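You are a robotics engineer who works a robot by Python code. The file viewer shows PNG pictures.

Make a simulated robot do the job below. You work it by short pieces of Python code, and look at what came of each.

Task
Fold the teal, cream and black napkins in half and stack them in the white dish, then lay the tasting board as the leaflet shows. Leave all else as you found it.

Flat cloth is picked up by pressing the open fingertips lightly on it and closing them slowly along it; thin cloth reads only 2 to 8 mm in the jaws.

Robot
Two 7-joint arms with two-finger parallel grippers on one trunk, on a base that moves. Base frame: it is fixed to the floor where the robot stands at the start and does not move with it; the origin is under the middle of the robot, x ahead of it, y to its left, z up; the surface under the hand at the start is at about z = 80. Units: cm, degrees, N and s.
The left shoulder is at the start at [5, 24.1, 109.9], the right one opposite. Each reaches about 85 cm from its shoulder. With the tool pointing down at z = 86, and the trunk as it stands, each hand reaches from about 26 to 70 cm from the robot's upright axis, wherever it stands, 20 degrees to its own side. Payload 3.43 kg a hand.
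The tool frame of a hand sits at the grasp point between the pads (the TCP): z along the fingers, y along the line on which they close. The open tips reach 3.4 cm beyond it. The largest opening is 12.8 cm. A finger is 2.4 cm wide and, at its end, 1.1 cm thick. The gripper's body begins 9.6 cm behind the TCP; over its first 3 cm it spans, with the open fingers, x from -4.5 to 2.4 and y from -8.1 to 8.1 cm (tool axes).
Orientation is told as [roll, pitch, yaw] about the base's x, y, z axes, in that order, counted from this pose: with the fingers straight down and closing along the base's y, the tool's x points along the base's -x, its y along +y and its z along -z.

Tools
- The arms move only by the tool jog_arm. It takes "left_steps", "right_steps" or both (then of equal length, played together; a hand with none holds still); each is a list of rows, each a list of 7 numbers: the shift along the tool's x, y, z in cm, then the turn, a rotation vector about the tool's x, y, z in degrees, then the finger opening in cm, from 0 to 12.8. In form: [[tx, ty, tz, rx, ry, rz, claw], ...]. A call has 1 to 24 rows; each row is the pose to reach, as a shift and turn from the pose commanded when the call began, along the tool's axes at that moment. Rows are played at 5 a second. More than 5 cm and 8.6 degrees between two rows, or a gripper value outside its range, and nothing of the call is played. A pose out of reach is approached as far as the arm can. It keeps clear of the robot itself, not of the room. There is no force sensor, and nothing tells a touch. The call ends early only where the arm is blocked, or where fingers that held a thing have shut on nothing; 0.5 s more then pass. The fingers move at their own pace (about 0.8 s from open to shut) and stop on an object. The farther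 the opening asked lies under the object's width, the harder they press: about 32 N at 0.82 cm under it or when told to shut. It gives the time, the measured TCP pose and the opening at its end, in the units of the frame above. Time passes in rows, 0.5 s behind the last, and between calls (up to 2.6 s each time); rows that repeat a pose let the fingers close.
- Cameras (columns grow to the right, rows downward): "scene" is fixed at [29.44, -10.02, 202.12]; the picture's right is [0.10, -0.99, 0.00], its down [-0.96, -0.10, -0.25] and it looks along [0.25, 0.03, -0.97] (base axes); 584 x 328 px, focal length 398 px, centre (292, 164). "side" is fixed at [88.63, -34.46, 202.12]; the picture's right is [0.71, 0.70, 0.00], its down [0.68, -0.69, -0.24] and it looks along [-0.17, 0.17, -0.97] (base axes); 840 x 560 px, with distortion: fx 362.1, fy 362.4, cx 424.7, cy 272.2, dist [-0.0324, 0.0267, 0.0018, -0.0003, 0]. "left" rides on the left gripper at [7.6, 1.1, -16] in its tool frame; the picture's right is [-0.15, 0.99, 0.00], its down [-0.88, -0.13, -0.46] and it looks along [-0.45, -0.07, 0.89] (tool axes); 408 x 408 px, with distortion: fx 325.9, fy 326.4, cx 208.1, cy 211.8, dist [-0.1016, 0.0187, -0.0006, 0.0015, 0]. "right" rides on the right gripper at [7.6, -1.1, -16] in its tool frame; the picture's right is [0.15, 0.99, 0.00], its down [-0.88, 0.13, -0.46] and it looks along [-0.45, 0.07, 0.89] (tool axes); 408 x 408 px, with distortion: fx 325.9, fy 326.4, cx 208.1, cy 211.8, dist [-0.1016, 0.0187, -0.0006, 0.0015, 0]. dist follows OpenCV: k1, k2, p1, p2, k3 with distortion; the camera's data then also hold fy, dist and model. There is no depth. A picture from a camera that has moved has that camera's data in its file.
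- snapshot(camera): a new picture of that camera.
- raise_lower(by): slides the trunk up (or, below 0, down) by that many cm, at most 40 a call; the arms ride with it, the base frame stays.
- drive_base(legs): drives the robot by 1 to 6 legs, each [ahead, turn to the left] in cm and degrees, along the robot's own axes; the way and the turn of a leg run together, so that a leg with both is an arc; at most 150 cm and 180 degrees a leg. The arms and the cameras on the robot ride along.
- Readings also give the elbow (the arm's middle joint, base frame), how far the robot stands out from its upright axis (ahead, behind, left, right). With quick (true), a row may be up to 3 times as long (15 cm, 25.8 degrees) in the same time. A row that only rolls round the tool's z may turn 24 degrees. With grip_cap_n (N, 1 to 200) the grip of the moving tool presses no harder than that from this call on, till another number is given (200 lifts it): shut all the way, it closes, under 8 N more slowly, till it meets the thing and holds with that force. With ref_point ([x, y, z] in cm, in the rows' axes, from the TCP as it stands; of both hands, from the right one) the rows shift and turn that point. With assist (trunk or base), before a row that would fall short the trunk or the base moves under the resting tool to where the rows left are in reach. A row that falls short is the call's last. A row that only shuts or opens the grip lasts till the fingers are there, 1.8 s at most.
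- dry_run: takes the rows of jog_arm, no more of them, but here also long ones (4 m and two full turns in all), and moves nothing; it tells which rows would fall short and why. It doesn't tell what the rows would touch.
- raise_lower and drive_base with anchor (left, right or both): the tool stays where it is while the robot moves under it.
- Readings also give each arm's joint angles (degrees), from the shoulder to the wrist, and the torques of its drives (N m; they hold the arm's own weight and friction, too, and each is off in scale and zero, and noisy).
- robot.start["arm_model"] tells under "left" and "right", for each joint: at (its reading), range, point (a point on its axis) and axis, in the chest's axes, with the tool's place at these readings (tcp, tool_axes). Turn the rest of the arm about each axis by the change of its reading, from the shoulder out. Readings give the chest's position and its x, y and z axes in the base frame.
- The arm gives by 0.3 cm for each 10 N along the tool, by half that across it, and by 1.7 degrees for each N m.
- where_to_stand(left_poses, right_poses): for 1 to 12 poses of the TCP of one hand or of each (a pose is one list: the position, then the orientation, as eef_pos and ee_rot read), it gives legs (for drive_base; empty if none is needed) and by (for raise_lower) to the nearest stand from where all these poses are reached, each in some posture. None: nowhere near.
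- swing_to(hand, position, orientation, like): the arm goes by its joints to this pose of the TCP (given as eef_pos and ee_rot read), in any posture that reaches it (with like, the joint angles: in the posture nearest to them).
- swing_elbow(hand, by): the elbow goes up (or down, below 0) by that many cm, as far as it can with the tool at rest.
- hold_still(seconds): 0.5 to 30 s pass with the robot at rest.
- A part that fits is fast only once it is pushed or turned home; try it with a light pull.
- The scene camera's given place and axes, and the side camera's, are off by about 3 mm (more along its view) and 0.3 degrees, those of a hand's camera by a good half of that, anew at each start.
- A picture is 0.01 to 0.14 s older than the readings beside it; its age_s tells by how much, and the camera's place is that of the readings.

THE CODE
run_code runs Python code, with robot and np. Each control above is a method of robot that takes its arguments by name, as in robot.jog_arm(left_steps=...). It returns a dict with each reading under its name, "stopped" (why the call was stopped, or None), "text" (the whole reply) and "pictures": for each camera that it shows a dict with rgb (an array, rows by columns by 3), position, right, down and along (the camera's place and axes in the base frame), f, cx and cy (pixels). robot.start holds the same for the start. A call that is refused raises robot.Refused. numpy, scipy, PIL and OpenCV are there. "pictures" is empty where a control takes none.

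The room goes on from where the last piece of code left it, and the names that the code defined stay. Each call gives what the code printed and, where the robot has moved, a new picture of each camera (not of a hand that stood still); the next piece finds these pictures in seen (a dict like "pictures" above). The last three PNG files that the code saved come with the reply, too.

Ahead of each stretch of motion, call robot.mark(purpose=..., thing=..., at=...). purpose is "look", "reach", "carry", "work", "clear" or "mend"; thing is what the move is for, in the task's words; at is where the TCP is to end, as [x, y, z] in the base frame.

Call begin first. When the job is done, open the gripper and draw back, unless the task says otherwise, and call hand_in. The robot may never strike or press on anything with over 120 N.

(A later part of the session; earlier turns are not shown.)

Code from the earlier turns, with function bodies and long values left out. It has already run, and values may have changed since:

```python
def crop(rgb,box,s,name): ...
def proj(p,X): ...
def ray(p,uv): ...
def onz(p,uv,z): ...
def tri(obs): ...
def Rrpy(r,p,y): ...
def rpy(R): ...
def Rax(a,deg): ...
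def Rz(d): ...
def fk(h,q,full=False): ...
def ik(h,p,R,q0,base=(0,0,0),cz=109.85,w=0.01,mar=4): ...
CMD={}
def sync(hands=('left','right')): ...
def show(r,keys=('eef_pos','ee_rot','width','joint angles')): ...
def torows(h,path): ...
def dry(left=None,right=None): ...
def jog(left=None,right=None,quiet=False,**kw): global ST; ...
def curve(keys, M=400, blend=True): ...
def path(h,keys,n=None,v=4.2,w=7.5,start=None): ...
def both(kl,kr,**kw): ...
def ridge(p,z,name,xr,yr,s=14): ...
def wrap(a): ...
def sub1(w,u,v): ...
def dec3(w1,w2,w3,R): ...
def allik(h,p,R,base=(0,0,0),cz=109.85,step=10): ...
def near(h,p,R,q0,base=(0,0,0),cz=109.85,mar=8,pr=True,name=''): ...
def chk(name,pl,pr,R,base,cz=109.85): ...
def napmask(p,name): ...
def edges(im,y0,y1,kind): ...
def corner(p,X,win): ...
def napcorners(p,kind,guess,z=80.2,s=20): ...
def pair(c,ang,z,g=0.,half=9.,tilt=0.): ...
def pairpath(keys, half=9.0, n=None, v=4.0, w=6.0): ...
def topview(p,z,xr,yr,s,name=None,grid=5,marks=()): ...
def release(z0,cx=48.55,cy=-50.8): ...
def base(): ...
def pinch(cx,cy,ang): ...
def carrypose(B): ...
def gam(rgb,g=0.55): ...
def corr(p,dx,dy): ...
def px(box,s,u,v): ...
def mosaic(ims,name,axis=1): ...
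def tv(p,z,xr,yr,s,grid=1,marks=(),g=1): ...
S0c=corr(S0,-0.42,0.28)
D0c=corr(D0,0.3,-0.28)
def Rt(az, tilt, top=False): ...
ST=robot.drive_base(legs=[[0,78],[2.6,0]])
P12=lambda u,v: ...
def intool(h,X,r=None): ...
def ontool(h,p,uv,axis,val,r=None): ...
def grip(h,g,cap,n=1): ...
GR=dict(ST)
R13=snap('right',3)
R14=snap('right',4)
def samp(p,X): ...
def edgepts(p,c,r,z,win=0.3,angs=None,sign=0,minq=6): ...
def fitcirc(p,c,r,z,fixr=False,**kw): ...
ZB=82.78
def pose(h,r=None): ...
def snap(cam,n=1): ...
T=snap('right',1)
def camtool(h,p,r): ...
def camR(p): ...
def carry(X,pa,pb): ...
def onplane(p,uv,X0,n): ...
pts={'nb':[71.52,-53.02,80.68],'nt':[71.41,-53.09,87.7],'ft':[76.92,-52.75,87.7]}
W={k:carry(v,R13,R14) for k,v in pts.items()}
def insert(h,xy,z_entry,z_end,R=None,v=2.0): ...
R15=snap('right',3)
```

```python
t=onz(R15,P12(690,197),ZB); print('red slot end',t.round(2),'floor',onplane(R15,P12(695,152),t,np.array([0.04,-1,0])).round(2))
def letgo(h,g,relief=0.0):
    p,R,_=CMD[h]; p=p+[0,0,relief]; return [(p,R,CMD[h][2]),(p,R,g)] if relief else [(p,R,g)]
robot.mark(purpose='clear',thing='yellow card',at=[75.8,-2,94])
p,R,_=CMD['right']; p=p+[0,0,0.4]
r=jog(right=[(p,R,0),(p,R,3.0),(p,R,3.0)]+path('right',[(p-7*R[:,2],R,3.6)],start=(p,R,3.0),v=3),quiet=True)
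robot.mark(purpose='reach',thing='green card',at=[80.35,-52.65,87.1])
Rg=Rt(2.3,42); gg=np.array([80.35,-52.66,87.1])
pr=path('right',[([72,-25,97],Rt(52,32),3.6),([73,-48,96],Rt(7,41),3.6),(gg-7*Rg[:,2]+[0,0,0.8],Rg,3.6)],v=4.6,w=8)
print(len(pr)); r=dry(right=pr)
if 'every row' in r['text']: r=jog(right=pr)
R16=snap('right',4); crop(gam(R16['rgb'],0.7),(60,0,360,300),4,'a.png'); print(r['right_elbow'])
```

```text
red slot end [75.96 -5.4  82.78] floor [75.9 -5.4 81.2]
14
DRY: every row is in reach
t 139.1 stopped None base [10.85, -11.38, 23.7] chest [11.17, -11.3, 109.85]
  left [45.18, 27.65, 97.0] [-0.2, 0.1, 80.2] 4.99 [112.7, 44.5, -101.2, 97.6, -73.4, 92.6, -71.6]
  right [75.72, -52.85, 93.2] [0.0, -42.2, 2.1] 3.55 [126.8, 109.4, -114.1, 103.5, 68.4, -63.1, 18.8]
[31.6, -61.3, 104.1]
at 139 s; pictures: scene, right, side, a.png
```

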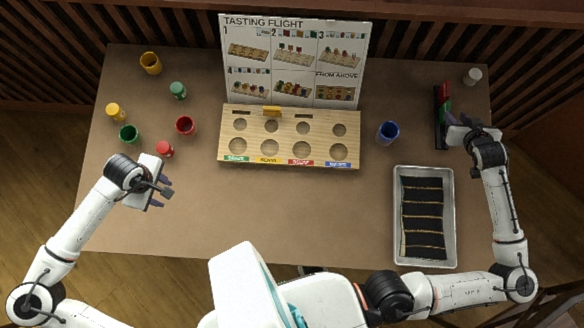

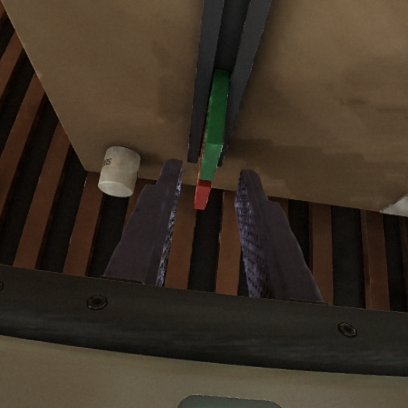

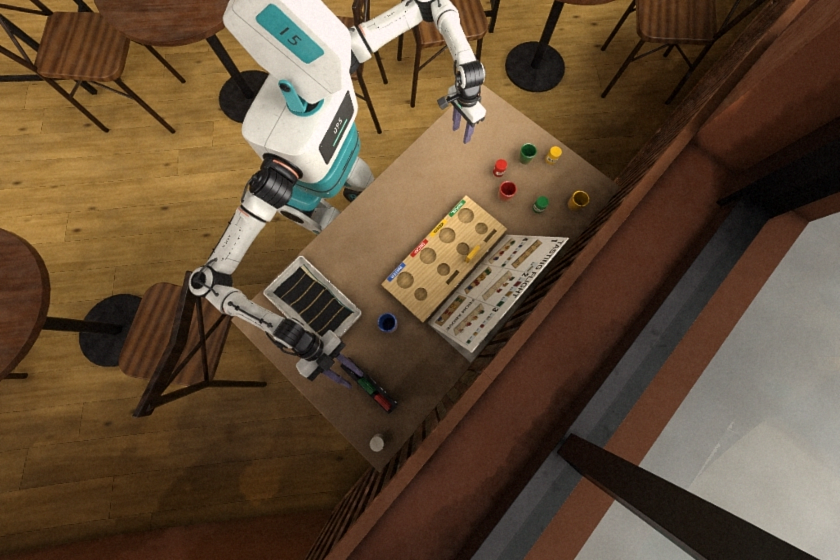

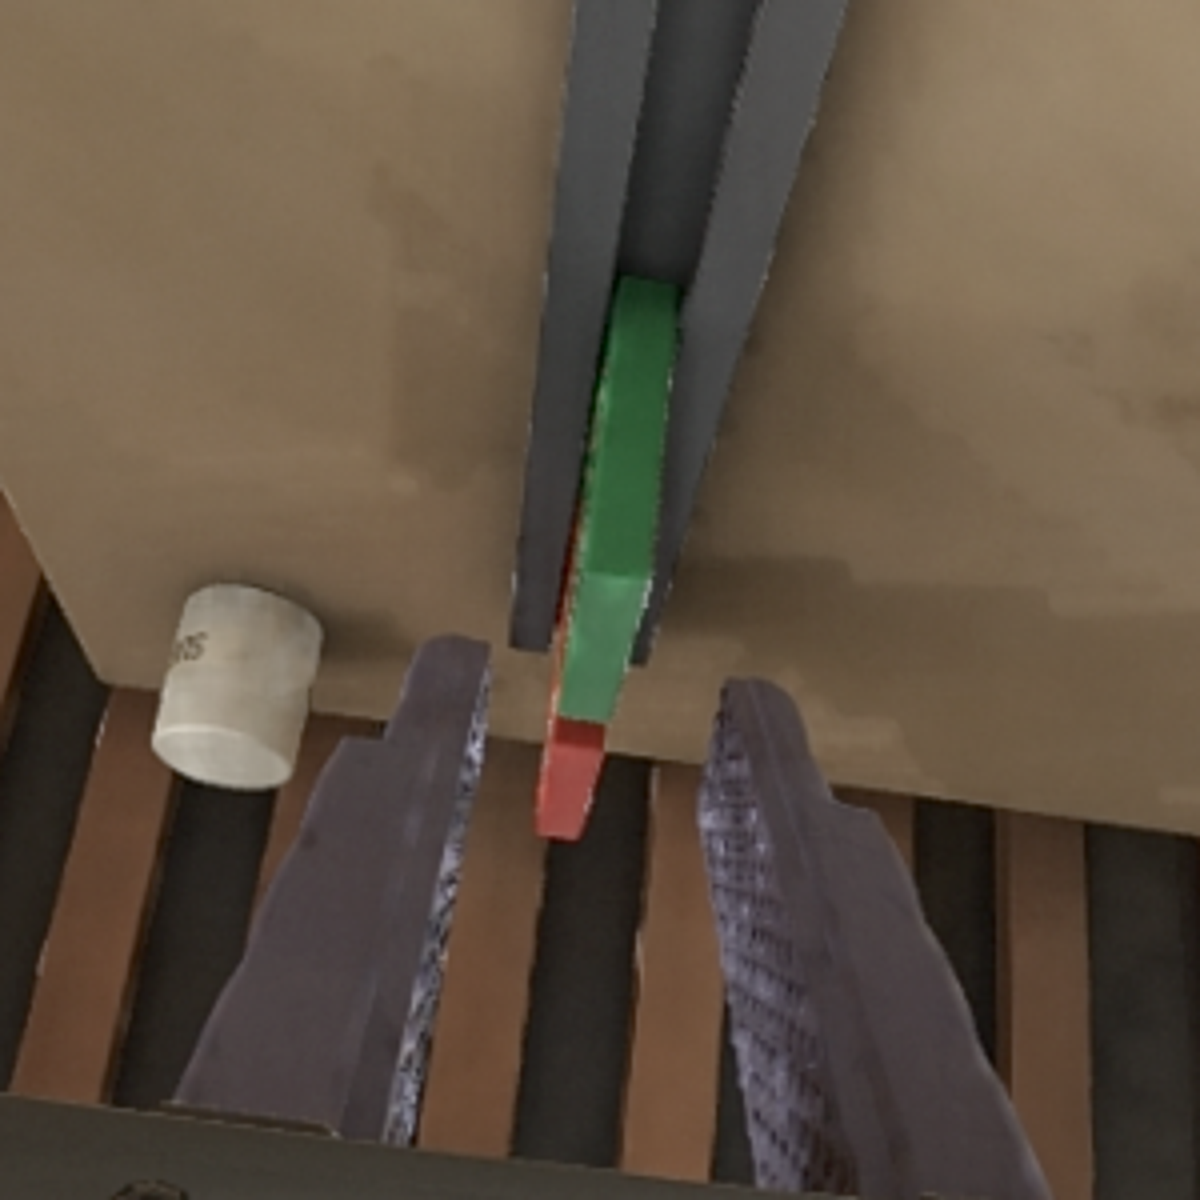

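```python
nt=onz(R16,P12(617,574),87.7); ft=onz(R16,P12(585,718),87.7); nb=onz(R16,P12(652,280),80.68)
print(nt.round(2),ft.round(2),nb.round(2))
print('red',onz(R16,P12(573,757),87.7).round(2),onz(R16,P12(558,838),87.7).round(2))
yc=(nt[1]+ft[1])/2-0.03; print(yc)
gg=np.array([80.35,yc,87.1])
pr=path('right',[(gg,Rg,3.0)],v=2.2)
r=jog(right=pr+[(gg,Rg,0)],grip_cap_n=20); print(r['right_elbow'])
R17=snap('right',3); crop(gam(R17['rgb'],0.7),(60,0,360,300),4,'a.png')
```

```text
[ 78.15 -52.75  87.7 ] [ 83.66 -52.52  87.7 ] [ 78.51 -52.66  80.68]
red [ 85.64 -52.51  87.7 ] [ 90.65 -52.24  87.7 ]
-52.6641361677818
t 142.0 stopped None base [10.85, -11.38, 23.7] chest [11.18, -11.31, 109.88]
  left [45.19, 27.64, 97.01] [-0.2, 0.1, 80.1] 4.99 [112.7, 44.5, -101.2, 97.6, -73.4, 92.5, -71.6]
  right [80.38, -52.66, 87.13] [0.0, -42.1, 2.1] 1.13 [125.3, 100.4, -128.3, 92.4, 69.3, -46.7, 22.0]
[35.5, -60.6, 106.5]
at 142 s; pictures: scene, right, side, a.png
```

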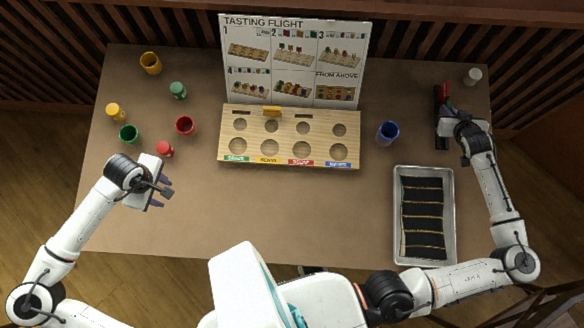

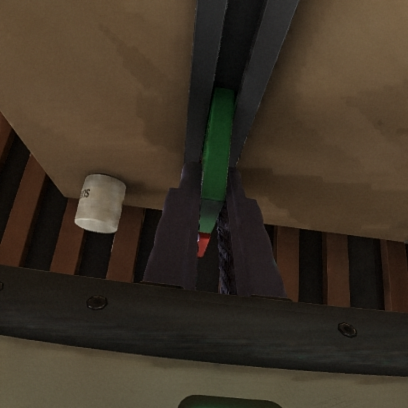

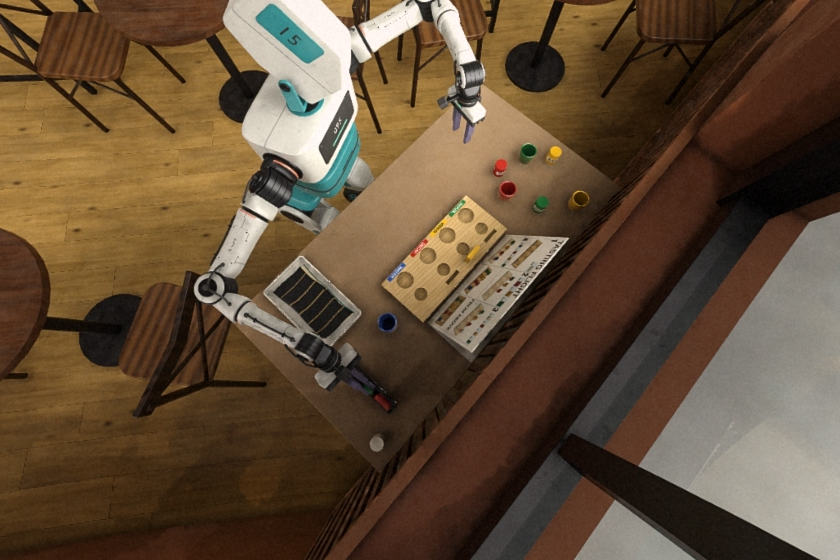

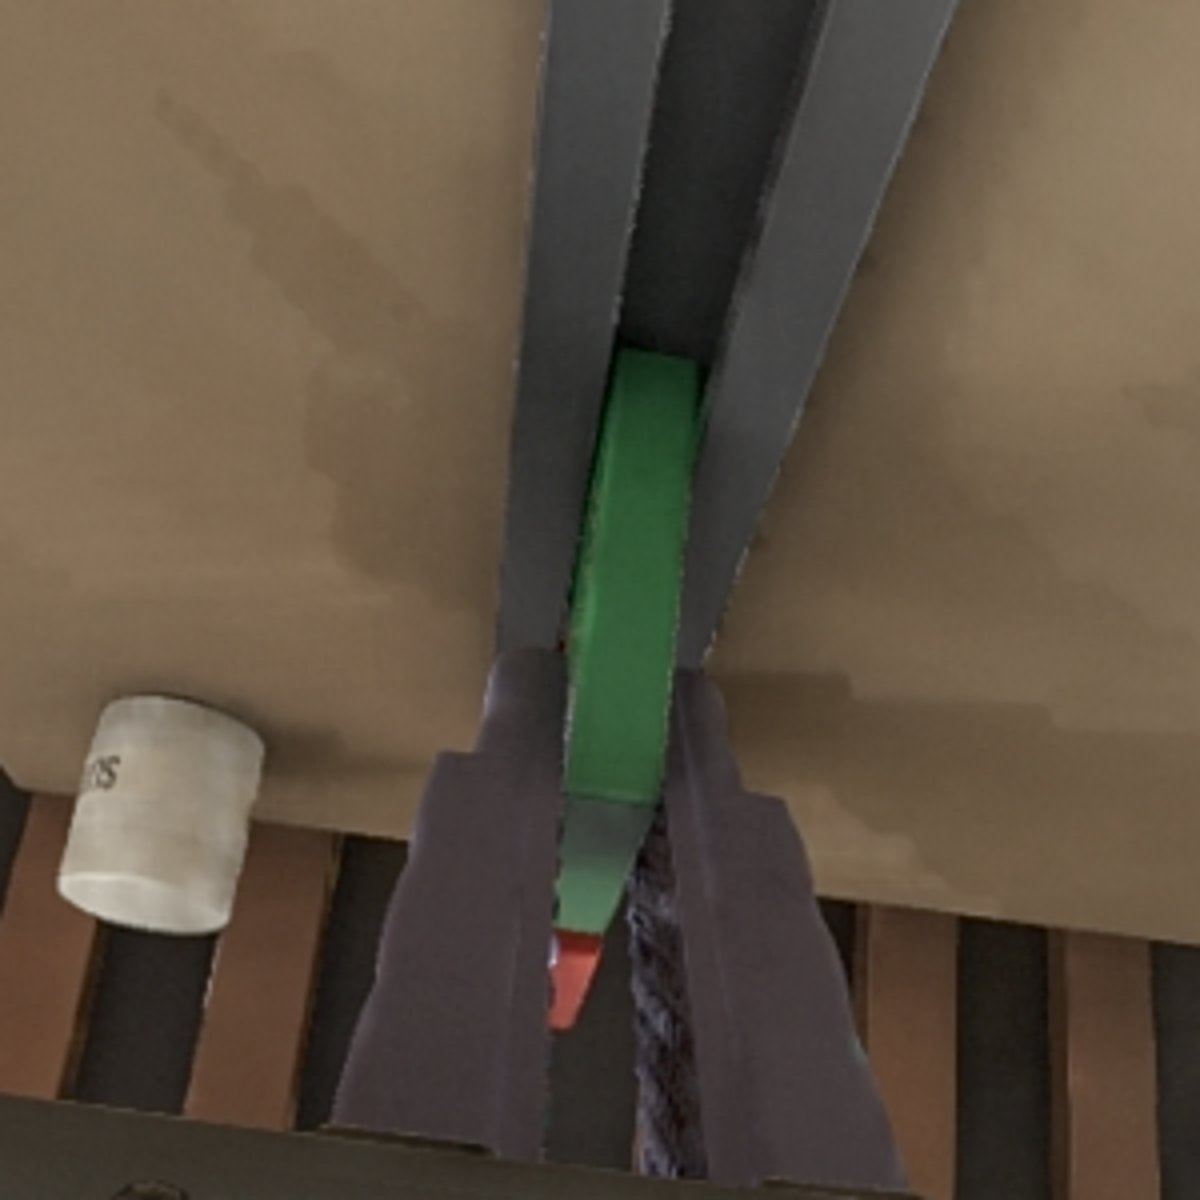

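```python
for n,a,b in (('near top',(617,574),(613,798)),('far top',(585,718),(579,931)),('near bottom',(652,280),(660,354))):
    print(n,tri([(R16,P12(*a)),(R17,P12(*b))]),onz(R17,P12(*b),87.7 if 'bottom' not in n else 80.68).round(2))
cS=fitcirc(S0c,onz(S0c,(388.5,131),88.5),2.8,88.5,win=0.6,minq=1); cD=fitcirc(D0c,onz(D0c,(387,322.5),88.5),2.8,88.5,win=0.6,minq=1); print(cS,cD)
print('blue',tri([(S0c,proj(S0c,[*cS[:2],88.5])),(D0c,proj(D0c,[*cD[:2],88.5]))]))
robot.mark(purpose='carry',thing='green card',at=[75.3,10.8,87.7])
Rs=Rt(92.2,42)
pr=path('right',[([80.1,gg[1],91],Rg,0),([78,-50,97],Rt(6,42),0),([72,-22,99],Rt(50,42),0),([74.3,5,97.5],Rt(88,42),0),([75.3,10.8,94.2],Rs,0)],v=4.4)
print(len(pr)); r=dry(right=pr)
if 'every row' in r['text']: r=jog(right=pr)
R18=snap('right',4); crop(gam(R18['rgb'],0.8),(60,0,360,300),4,'a.png')
```

```text
near top (array([ 77.97387106, -52.7942636 ,  87.81780872]), [array([-0.4,  0. ]), array([0.6, 0. ])]) [ 78.25 -52.79  87.7 ]
far top (array([ 83.6491424 , -52.49447762,  87.70085925]), [array([0.3, 0. ]), array([-0.4, -0. ])]) [ 83.64 -52.47  87.7 ]
near bottom (array([ 78.93100434, -52.64700448,  80.27288109]), [array([-0.5,  0.1]), array([ 0.6, -0.1])]) [ 78.5  -52.73  80.68]
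[ 72.29 -34.69   2.55  37.  ] [ 72.08 -34.6    2.52  39.  ]
blue (array([ 72.13955846, -34.60593742,  88.88814531]), [array([0., 0.]), array([-0.,  0.])])
19
DRY: every row is in reach
t 146.4 stopped None base [10.85, -11.38, 23.7] chest [11.18, -11.32, 109.88]
  left [45.2, 27.62, 97.01] [-0.2, 0.1, 80.1] 4.99 [112.7, 44.5, -101.2, 97.7, -73.4, 92.5, -71.6]
  right [75.25, 10.8, 94.21] [0.0, -42.0, 92.0] 1.13 [95.8, 20.6, -99.3, 50.5, 128.9, -56.8, -48.6]
at 146 s; pictures: scene, right, side, a.png
```

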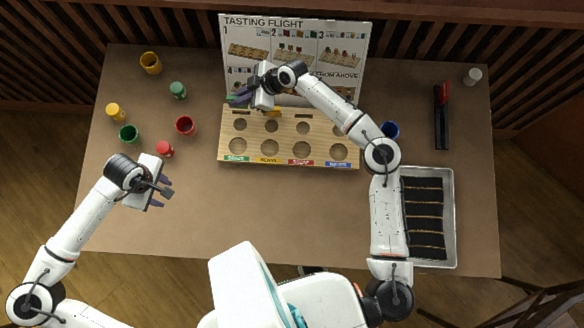

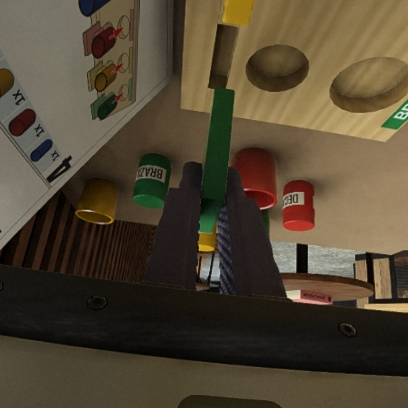

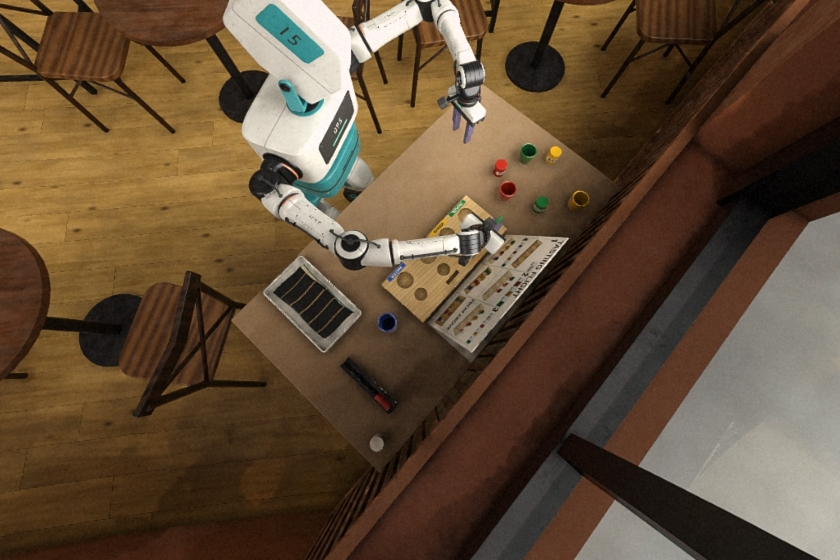

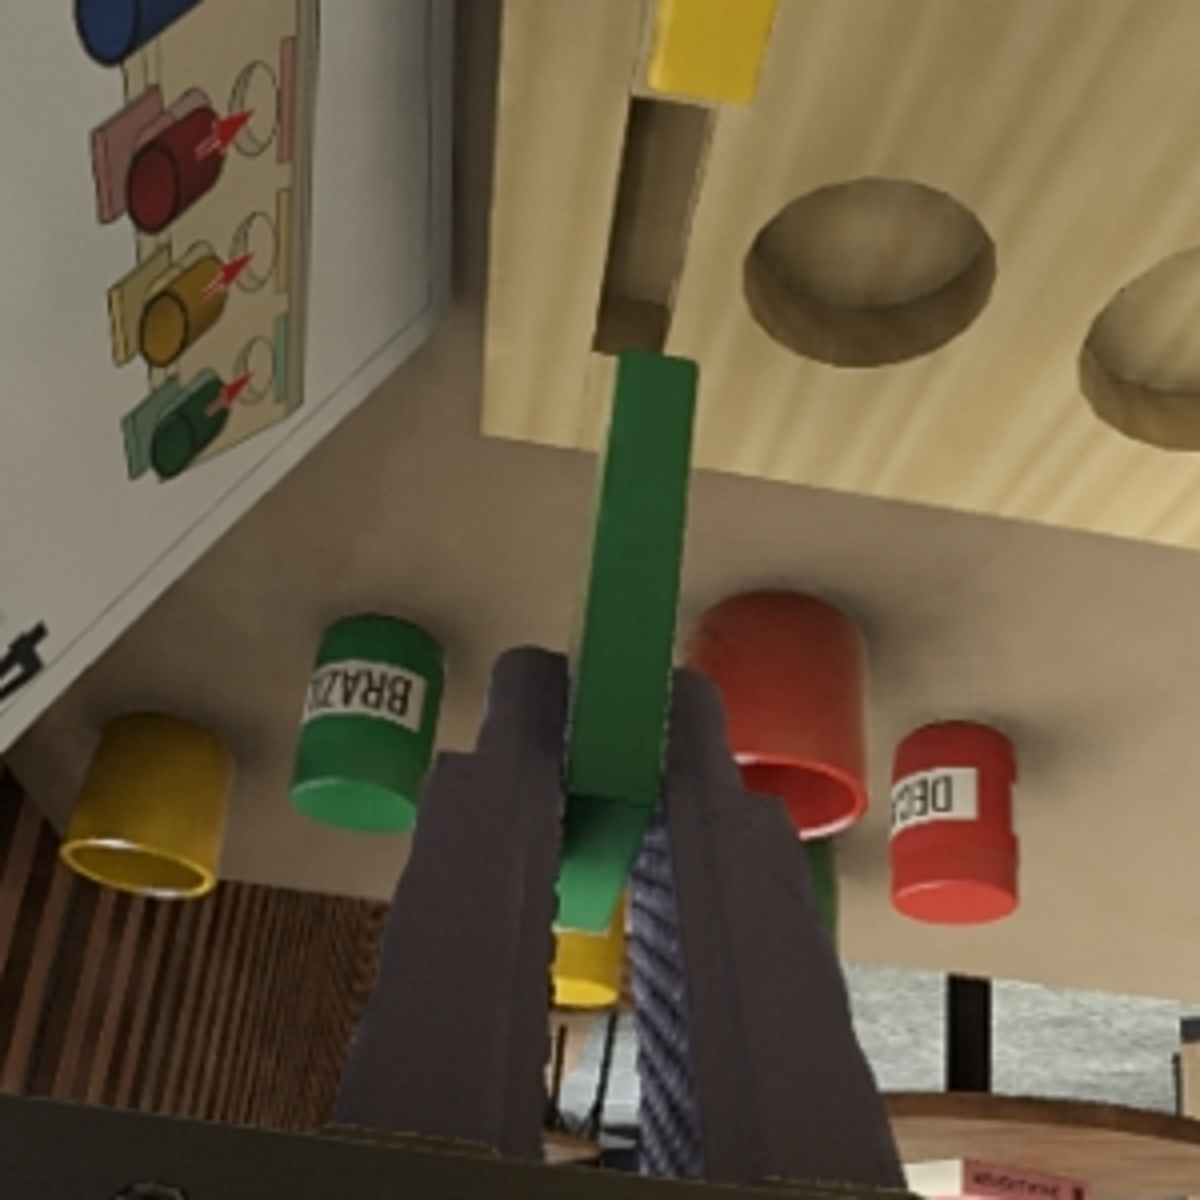

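```python
C=[onz(R18,P12(*uv),ZB) for uv in ((633,96),(720,107),(592,350),(669,360))]
print(np.round(C,2)); sc=np.mean(C,0); print('slot centre',sc.round(2))
pts={'nb':[78.45,-52.73,80.72],'nt':[78.35,-52.79,87.66],'ft':[83.85,-52.55,87.66]}
W={k:carry(v,R17,R18) for k,v in pts.items()}
for k in W: print(k,W[k].round(2),proj(R18,W[k]).round(1))
print('edges at foot',onz(R18,P12(620,350),W['nb'][2]).round(2),onz(R18,P12(698,359),W['nb'][2]).round(2))
print('edges at top',onz(R18,P12(567,794),W['nt'][2]).round(2),onz(R18,P12(661,803),W['nt'][2]).round(2))
print(fitcirc(R18,(71.32,11.46),2.23,ZB,sign=1))
```

```text
[[76.04  8.68 82.78]
 [74.66  8.57 82.78]
 [75.86 14.5  82.78]
 [74.33 14.4  82.78]]
slot centre [75.22 11.54 82.78]
nb [75.19  8.78 87.82] [224.7  87.9]
nt [75.26  8.69 94.76] [212.5 199. ]
ft [75.03 14.19 94.75] [202.6 232.4]
edges at foot [75.77  8.85 87.82] [74.66  8.75 87.82]
edges at top [75.8   8.77 94.76] [74.67  8.63 94.76]
[71.26 11.46  2.25 60.  ]
at 146 s; pictures: none, as the robot has not moved
```

```python
ok=insert('right',(75.42,10.82),89.16,87.5)
R19=snap('right',3); crop(gam(R19['rgb'],0.8),(60,0,360,300),3,'a.png'); print('foot',carry(pts['nb'],R17,R19).round(2))
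```

```text
entry [75.4, 10.82, 88.63] dz 0.02 1.13
end [75.42, 10.8, 87.75] dz 0.25 1.13
foot [75.36  8.79 81.35]
at 149 s; pictures: scene, right, side, a.png
```

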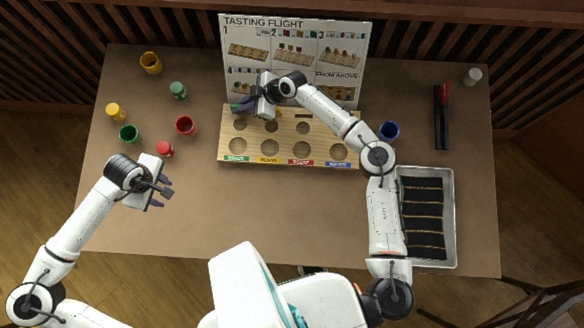

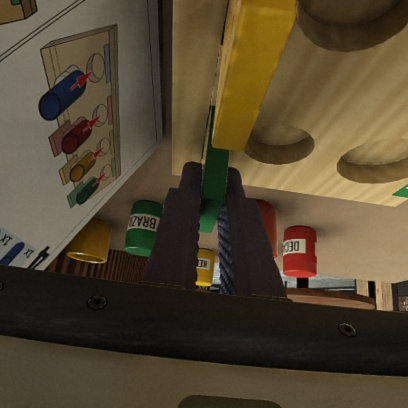

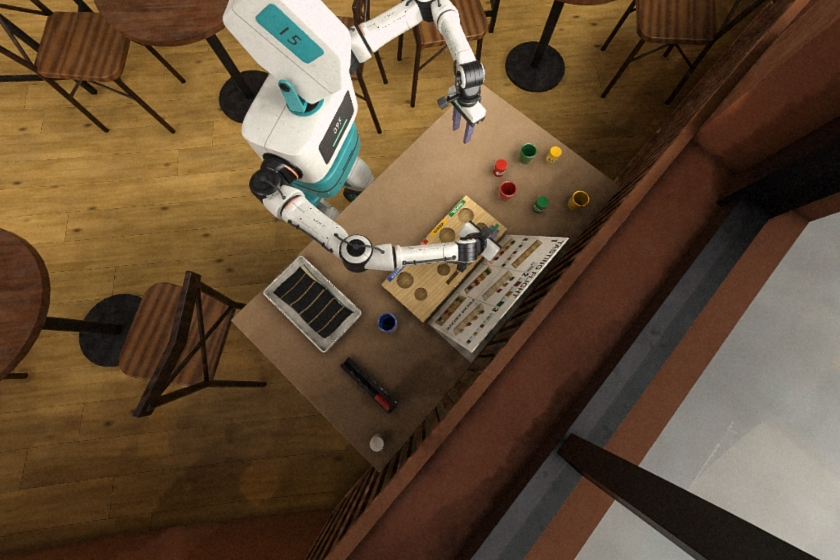

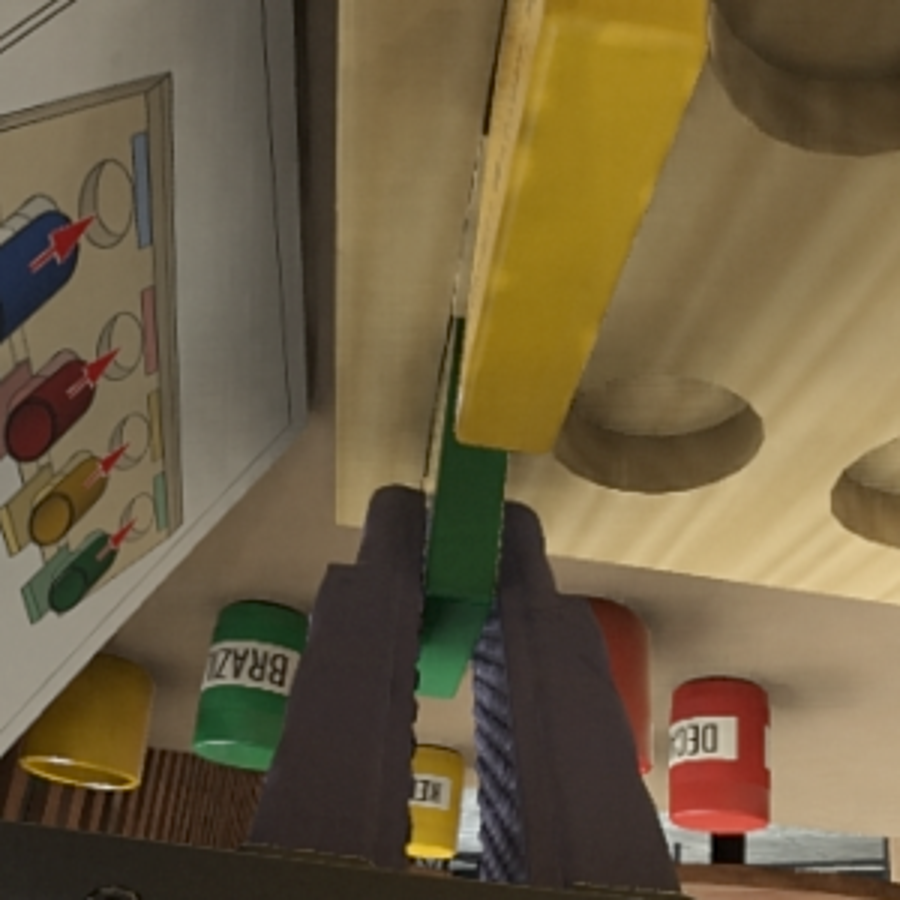

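```python
robot.mark(purpose='clear',thing='green card',at=[75.5,6.5,94])
p,R,_=CMD['right']; p=p+[0,0,0.2]
r=jog(right=[(p,R,3.0),(p,R,3.0)]+path('right',[(p-6*R[:,2]+[0,0,2],R,3.6)],start=(p,R,3.0),v=3),quiet=True)
robot.mark(purpose='reach',thing='red card',at=[87.6,-52.4,87.2])
Rr=Rt(2.3,30); gr=np.array([87.6,-52.4,87.2])
pr=path('right',[([73,-18,98],Rt(58,37),3.6),([78,-45,97],Rt(10,31),3.6),(gr-7*Rr[:,2]+[0,0,0.3],Rr,3.6)],v=4.6,w=8)
print(len(pr)); r=dry(right=pr)
if 'every row' in r['text']: r=jog(right=pr)
R20=snap('right',4); crop(gam(R20['rgb'],0.7),(60,0,360,300),4,'a.png'); print(r['right_elbow'])
```

```text
16
DRY: every row is in reach
t 154.1 stopped None base [10.85, -11.38, 23.7] chest [11.18, -11.31, 109.94]
  left [45.2, 27.63, 97.01] [-0.2, 0.1, 80.1] 4.99 [112.4, 44.6, -100.9, 97.7, -73.6, 92.6, -71.5]
  right [84.08, -52.6, 93.62] [0.2, -29.8, 2.4] 3.55 [122.6, 82.6, -120.0, 71.3, 88.2, -64.1, 10.0]
[42.6, -57.2, 112.2]
at 154 s; pictures: scene, right, side, a.png
```

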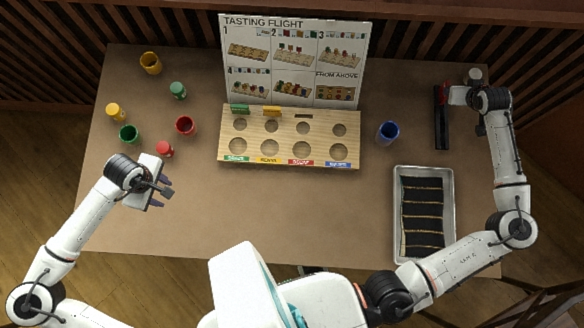

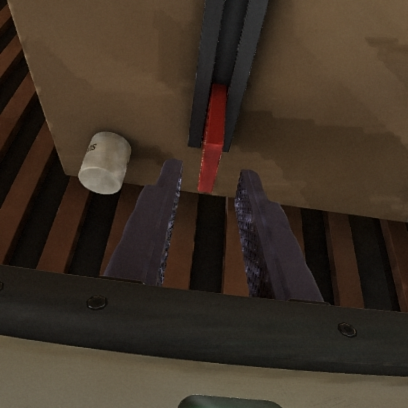

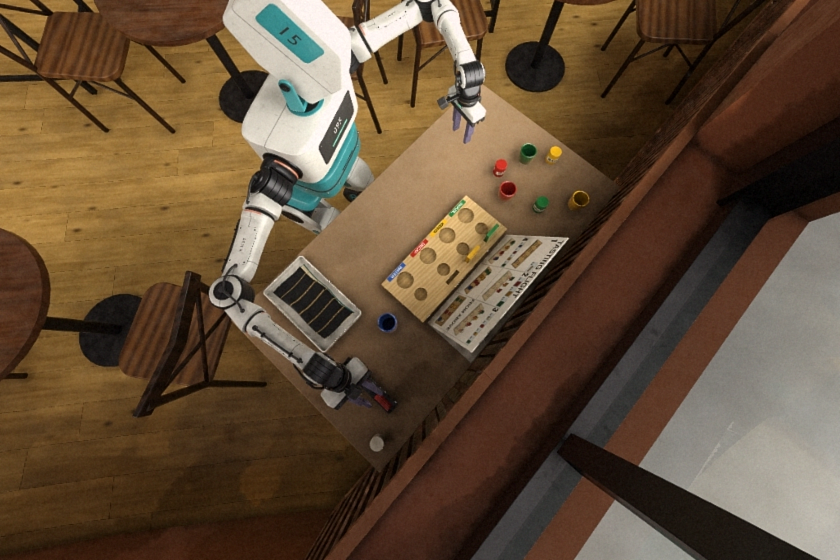

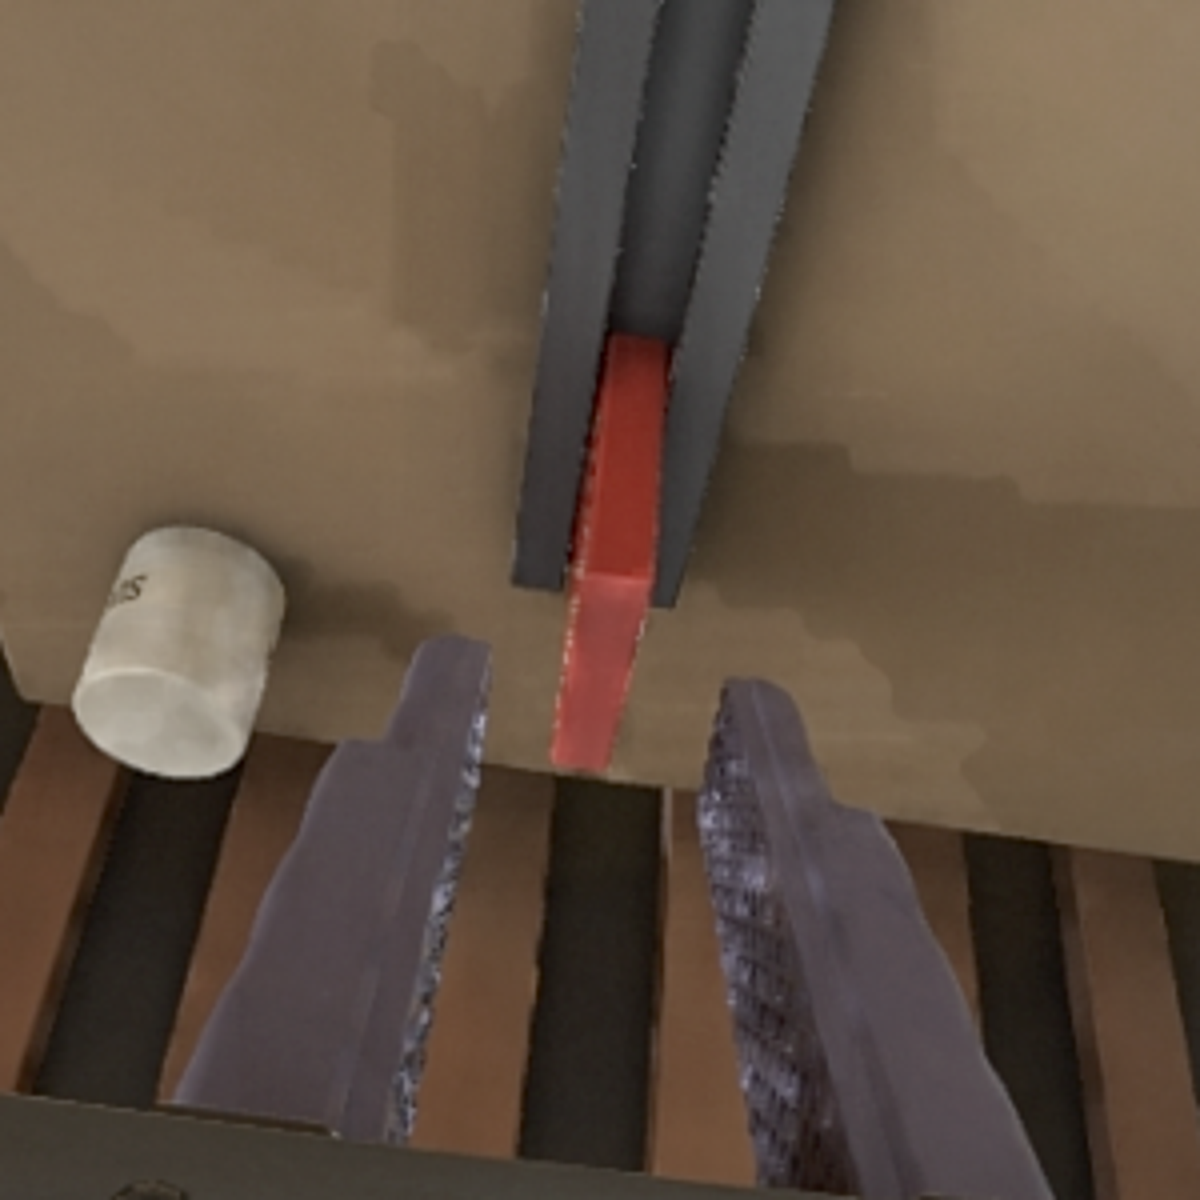

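```python
nt=onz(R20,P12(617,577),87.66); ft=onz(R20,P12(579,768),87.66); nb=onz(R20,P12(642,337),80.72)
print(nt.round(2),ft.round(2),nb.round(2))
yc=(nt[1]+ft[1])/2-0.02
gr=np.array([87.6,yc,87.2])
r=jog(right=path('right',[(gr,Rr,3.0)],v=2.2)+[(gr,Rr,0)],grip_cap_n=20)
R21=snap('right',3); crop(gam(R21['rgb'],0.7),(60,0,360,300),4,'a.png')
if 1.0<r['right_width']<1.3:
    robot.mark(purpose='carry',thing='red card',at=[76.15,-9.0,87.8])
    Rs=Rt(92.2,30)
    pr=path('right',[([87.3,yc,91],Rr,0),([84,-50,96.5],Rt(8,30),0),([75,-30,99],Rt(55,30),0),([75.8,-12,97],Rt(88,30),0),([76.15,-9.0,93.6],Rs,0)],v=4.4)
    print(len(pr)); r=dry(right=pr)
    if 'every row' in r['text']: r=jog(right=pr)
    R22=snap('right',4); crop(gam(R22['rgb'],0.8),(60,0,360,300),4,'b.png')
```

```text
[ 85.39 -52.5   87.66] [ 90.87 -52.26  87.66] [ 85.46 -52.4   80.72]
t 156.7 stopped None base [10.85, -11.38, 23.7] chest [11.17, -11.3, 109.94]
  left [45.19, 27.64, 97.0] [-0.2, 0.1, 80.1] 4.99 [112.4, 44.5, -100.9, 97.7, -73.6, 92.7, -71.6]
  right [87.56, -52.39, 87.24] [-0.2, -30.2, 2.6] 1.13 [108.8, 75.0, -121.5, 60.6, 97.6, -50.7, 6.0]
16
DRY: every row is in reach
t 160.5 stopped None base [10.85, -11.38, 23.7] chest [11.17, -11.31, 109.89]
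  left [45.19, 27.63, 97.01] [-0.2, 0.1, 80.1] 4.99 [112.4, 44.5, -100.9, 97.7, -73.6, 92.7, -71.6]
  right [76.17, -8.97, 93.63] [0.1, -29.8, 92.2] 1.13 [105.5, 44.6, -109.2, 69.2, 126.2, -66.7, -51.7]
at 161 s; pictures: scene, right, side, a.png, b.png
```

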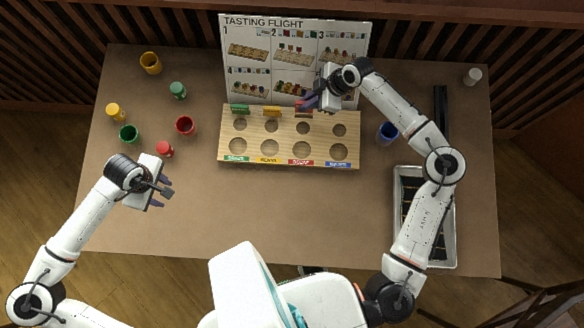

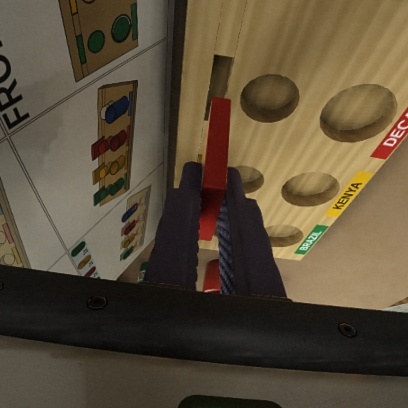

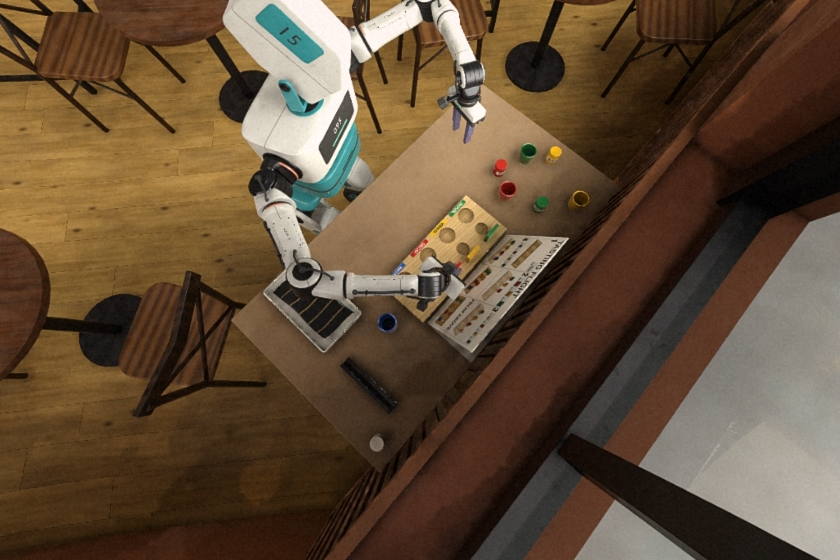

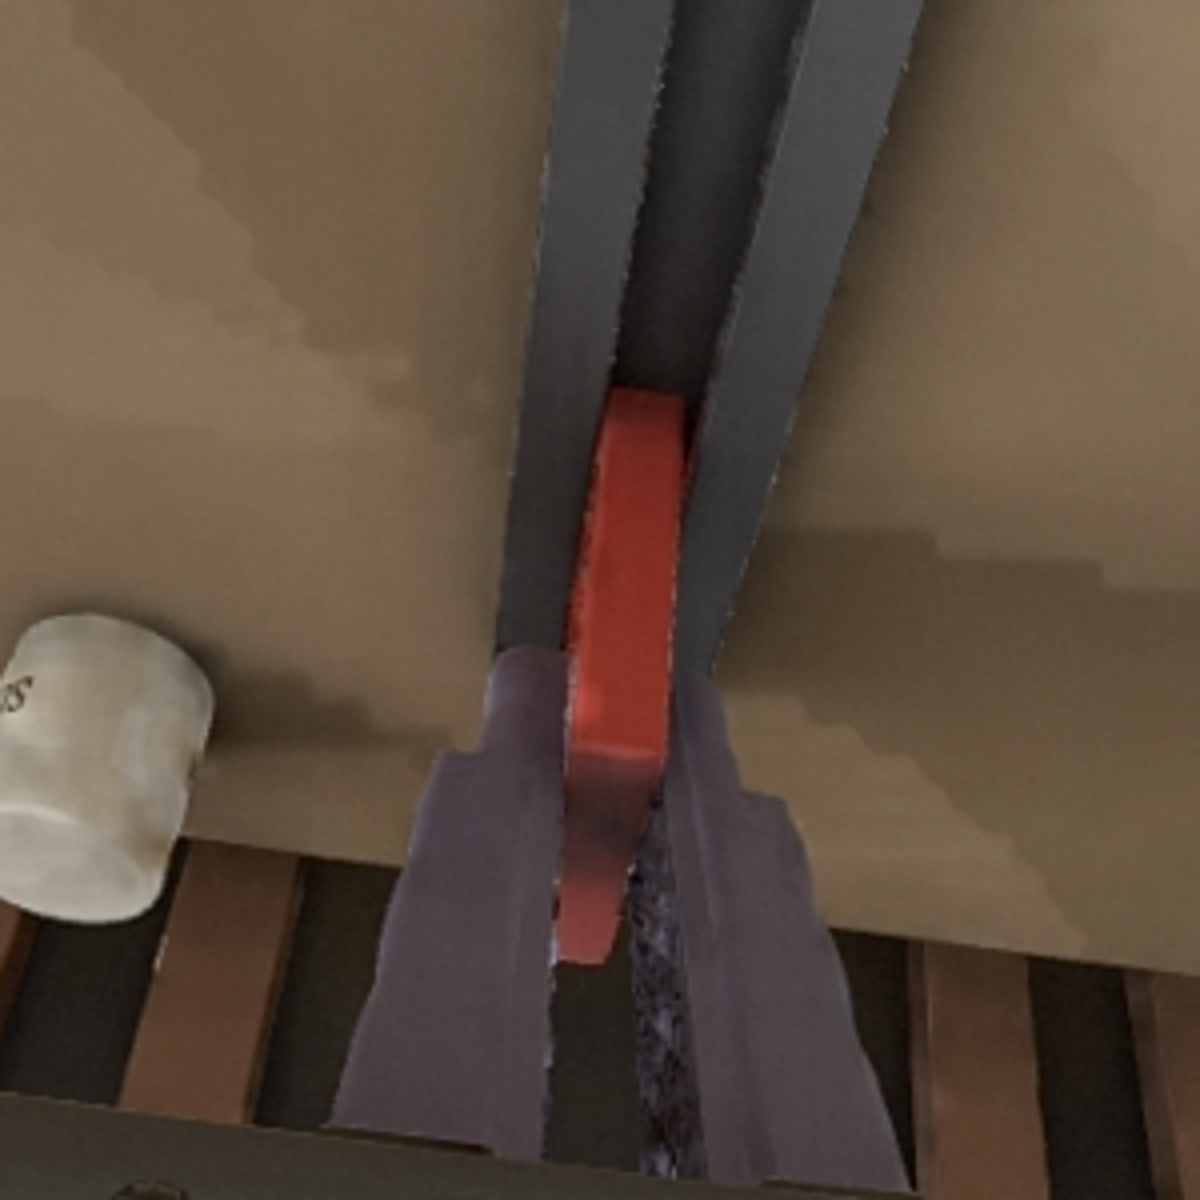

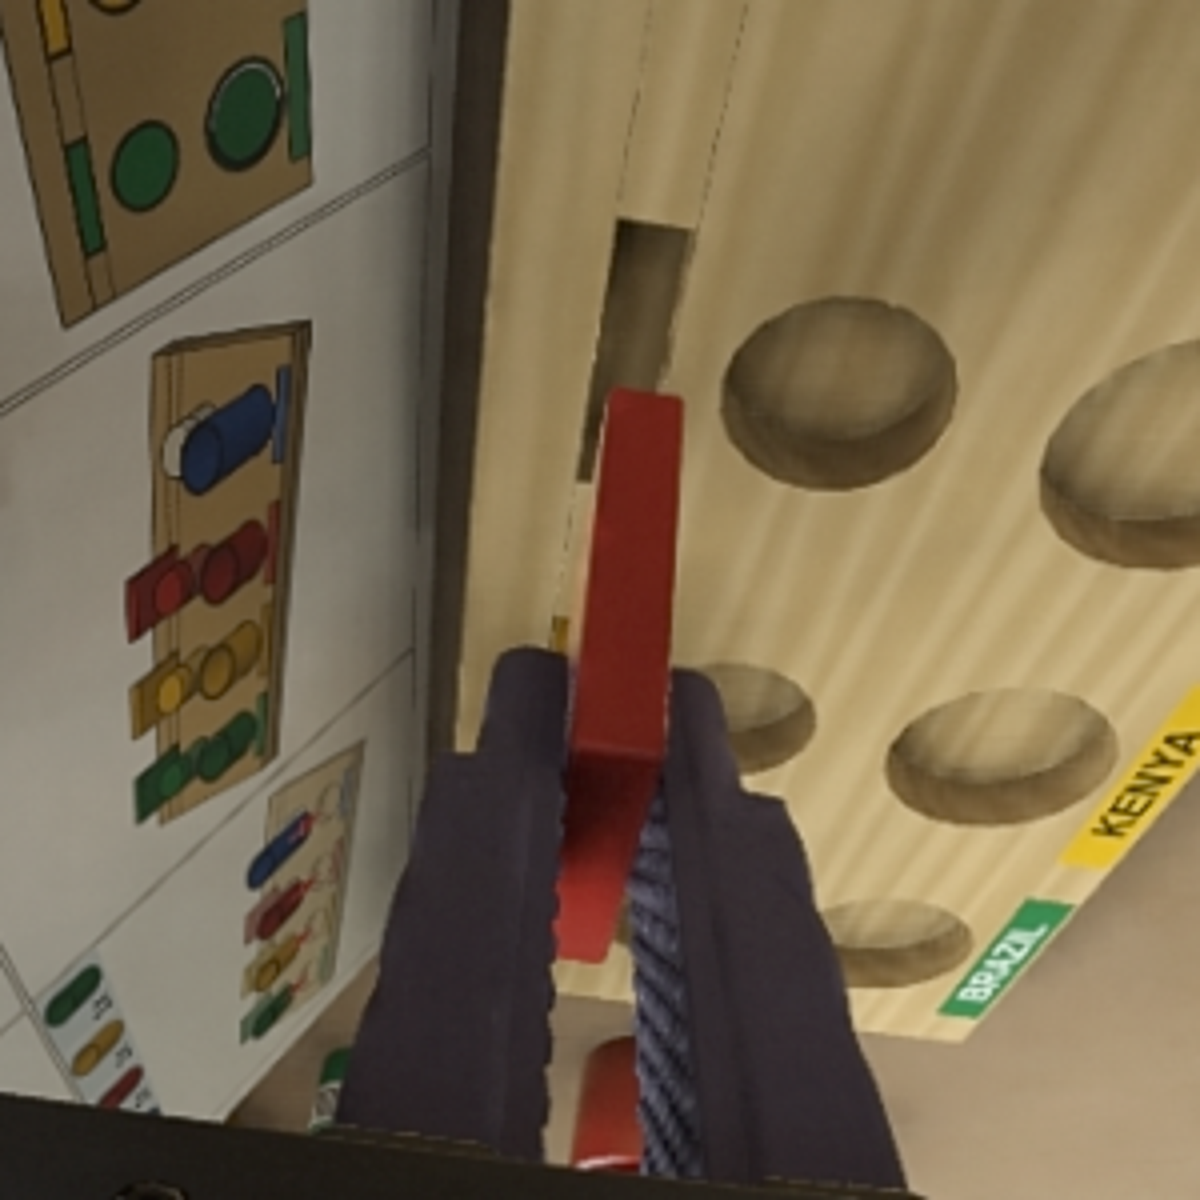

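```python
C=[onz(R22,P12(*uv),ZB) for uv in ((617,217),(696,228),(577,481))]
print(np.round(C,2))
nb=onz(R21,P12(648,391),80.72); nt=onz(R21,P12(617,751),87.66); print(nb.round(2),nt.round(2))
nb[0]=85.43; W=carry(nb,R21,R22); print('foot',W.round(2),'edges',onz(R22,P12(610,388),W[2]).round(2),onz(R22,P12(685,396),W[2]).round(2),'top',carry(nt,R21,R22).round(2))
e=(C[0]+C[1])/2+np.array([-0.008,0.19,0]); d=e-W; print('shift',d.round(2))
assert abs(d[0])<0.4 and abs(d[1])<0.4
p=CMD['right'][0]
ok=insert('right',(p[0]+d[0],p[1]+d[1]),p[2]+d[2],p[2]+d[2]-1.65)
R23=snap('right',3); crop(gam(R23['rgb'],0.8),(60,0,360,300),3,'a.png'); print('foot',carry(nb,R21,R23).round(2))
```

```text
[[ 76.91 -11.28  82.78]
 [ 75.55 -11.37  82.78]
 [ 76.66  -5.36  82.78]]
[ 85.5  -52.52  80.72] [ 85.42 -52.54  87.66]
foot [ 76.14 -11.21  87.16] edges [ 76.71 -11.07  87.16] [ 75.57 -11.18  87.16] top [ 76.19 -11.17  94.1 ]
shift [ 0.08  0.08 -4.38]
entry [76.28, -8.91, 88.7] dz 0.03 1.13
end [76.28, -8.91, 87.85] dz 0.28 1.13
foot [ 76.25 -11.12  81.36]
at 163 s; pictures: scene, right, side, a.png
```

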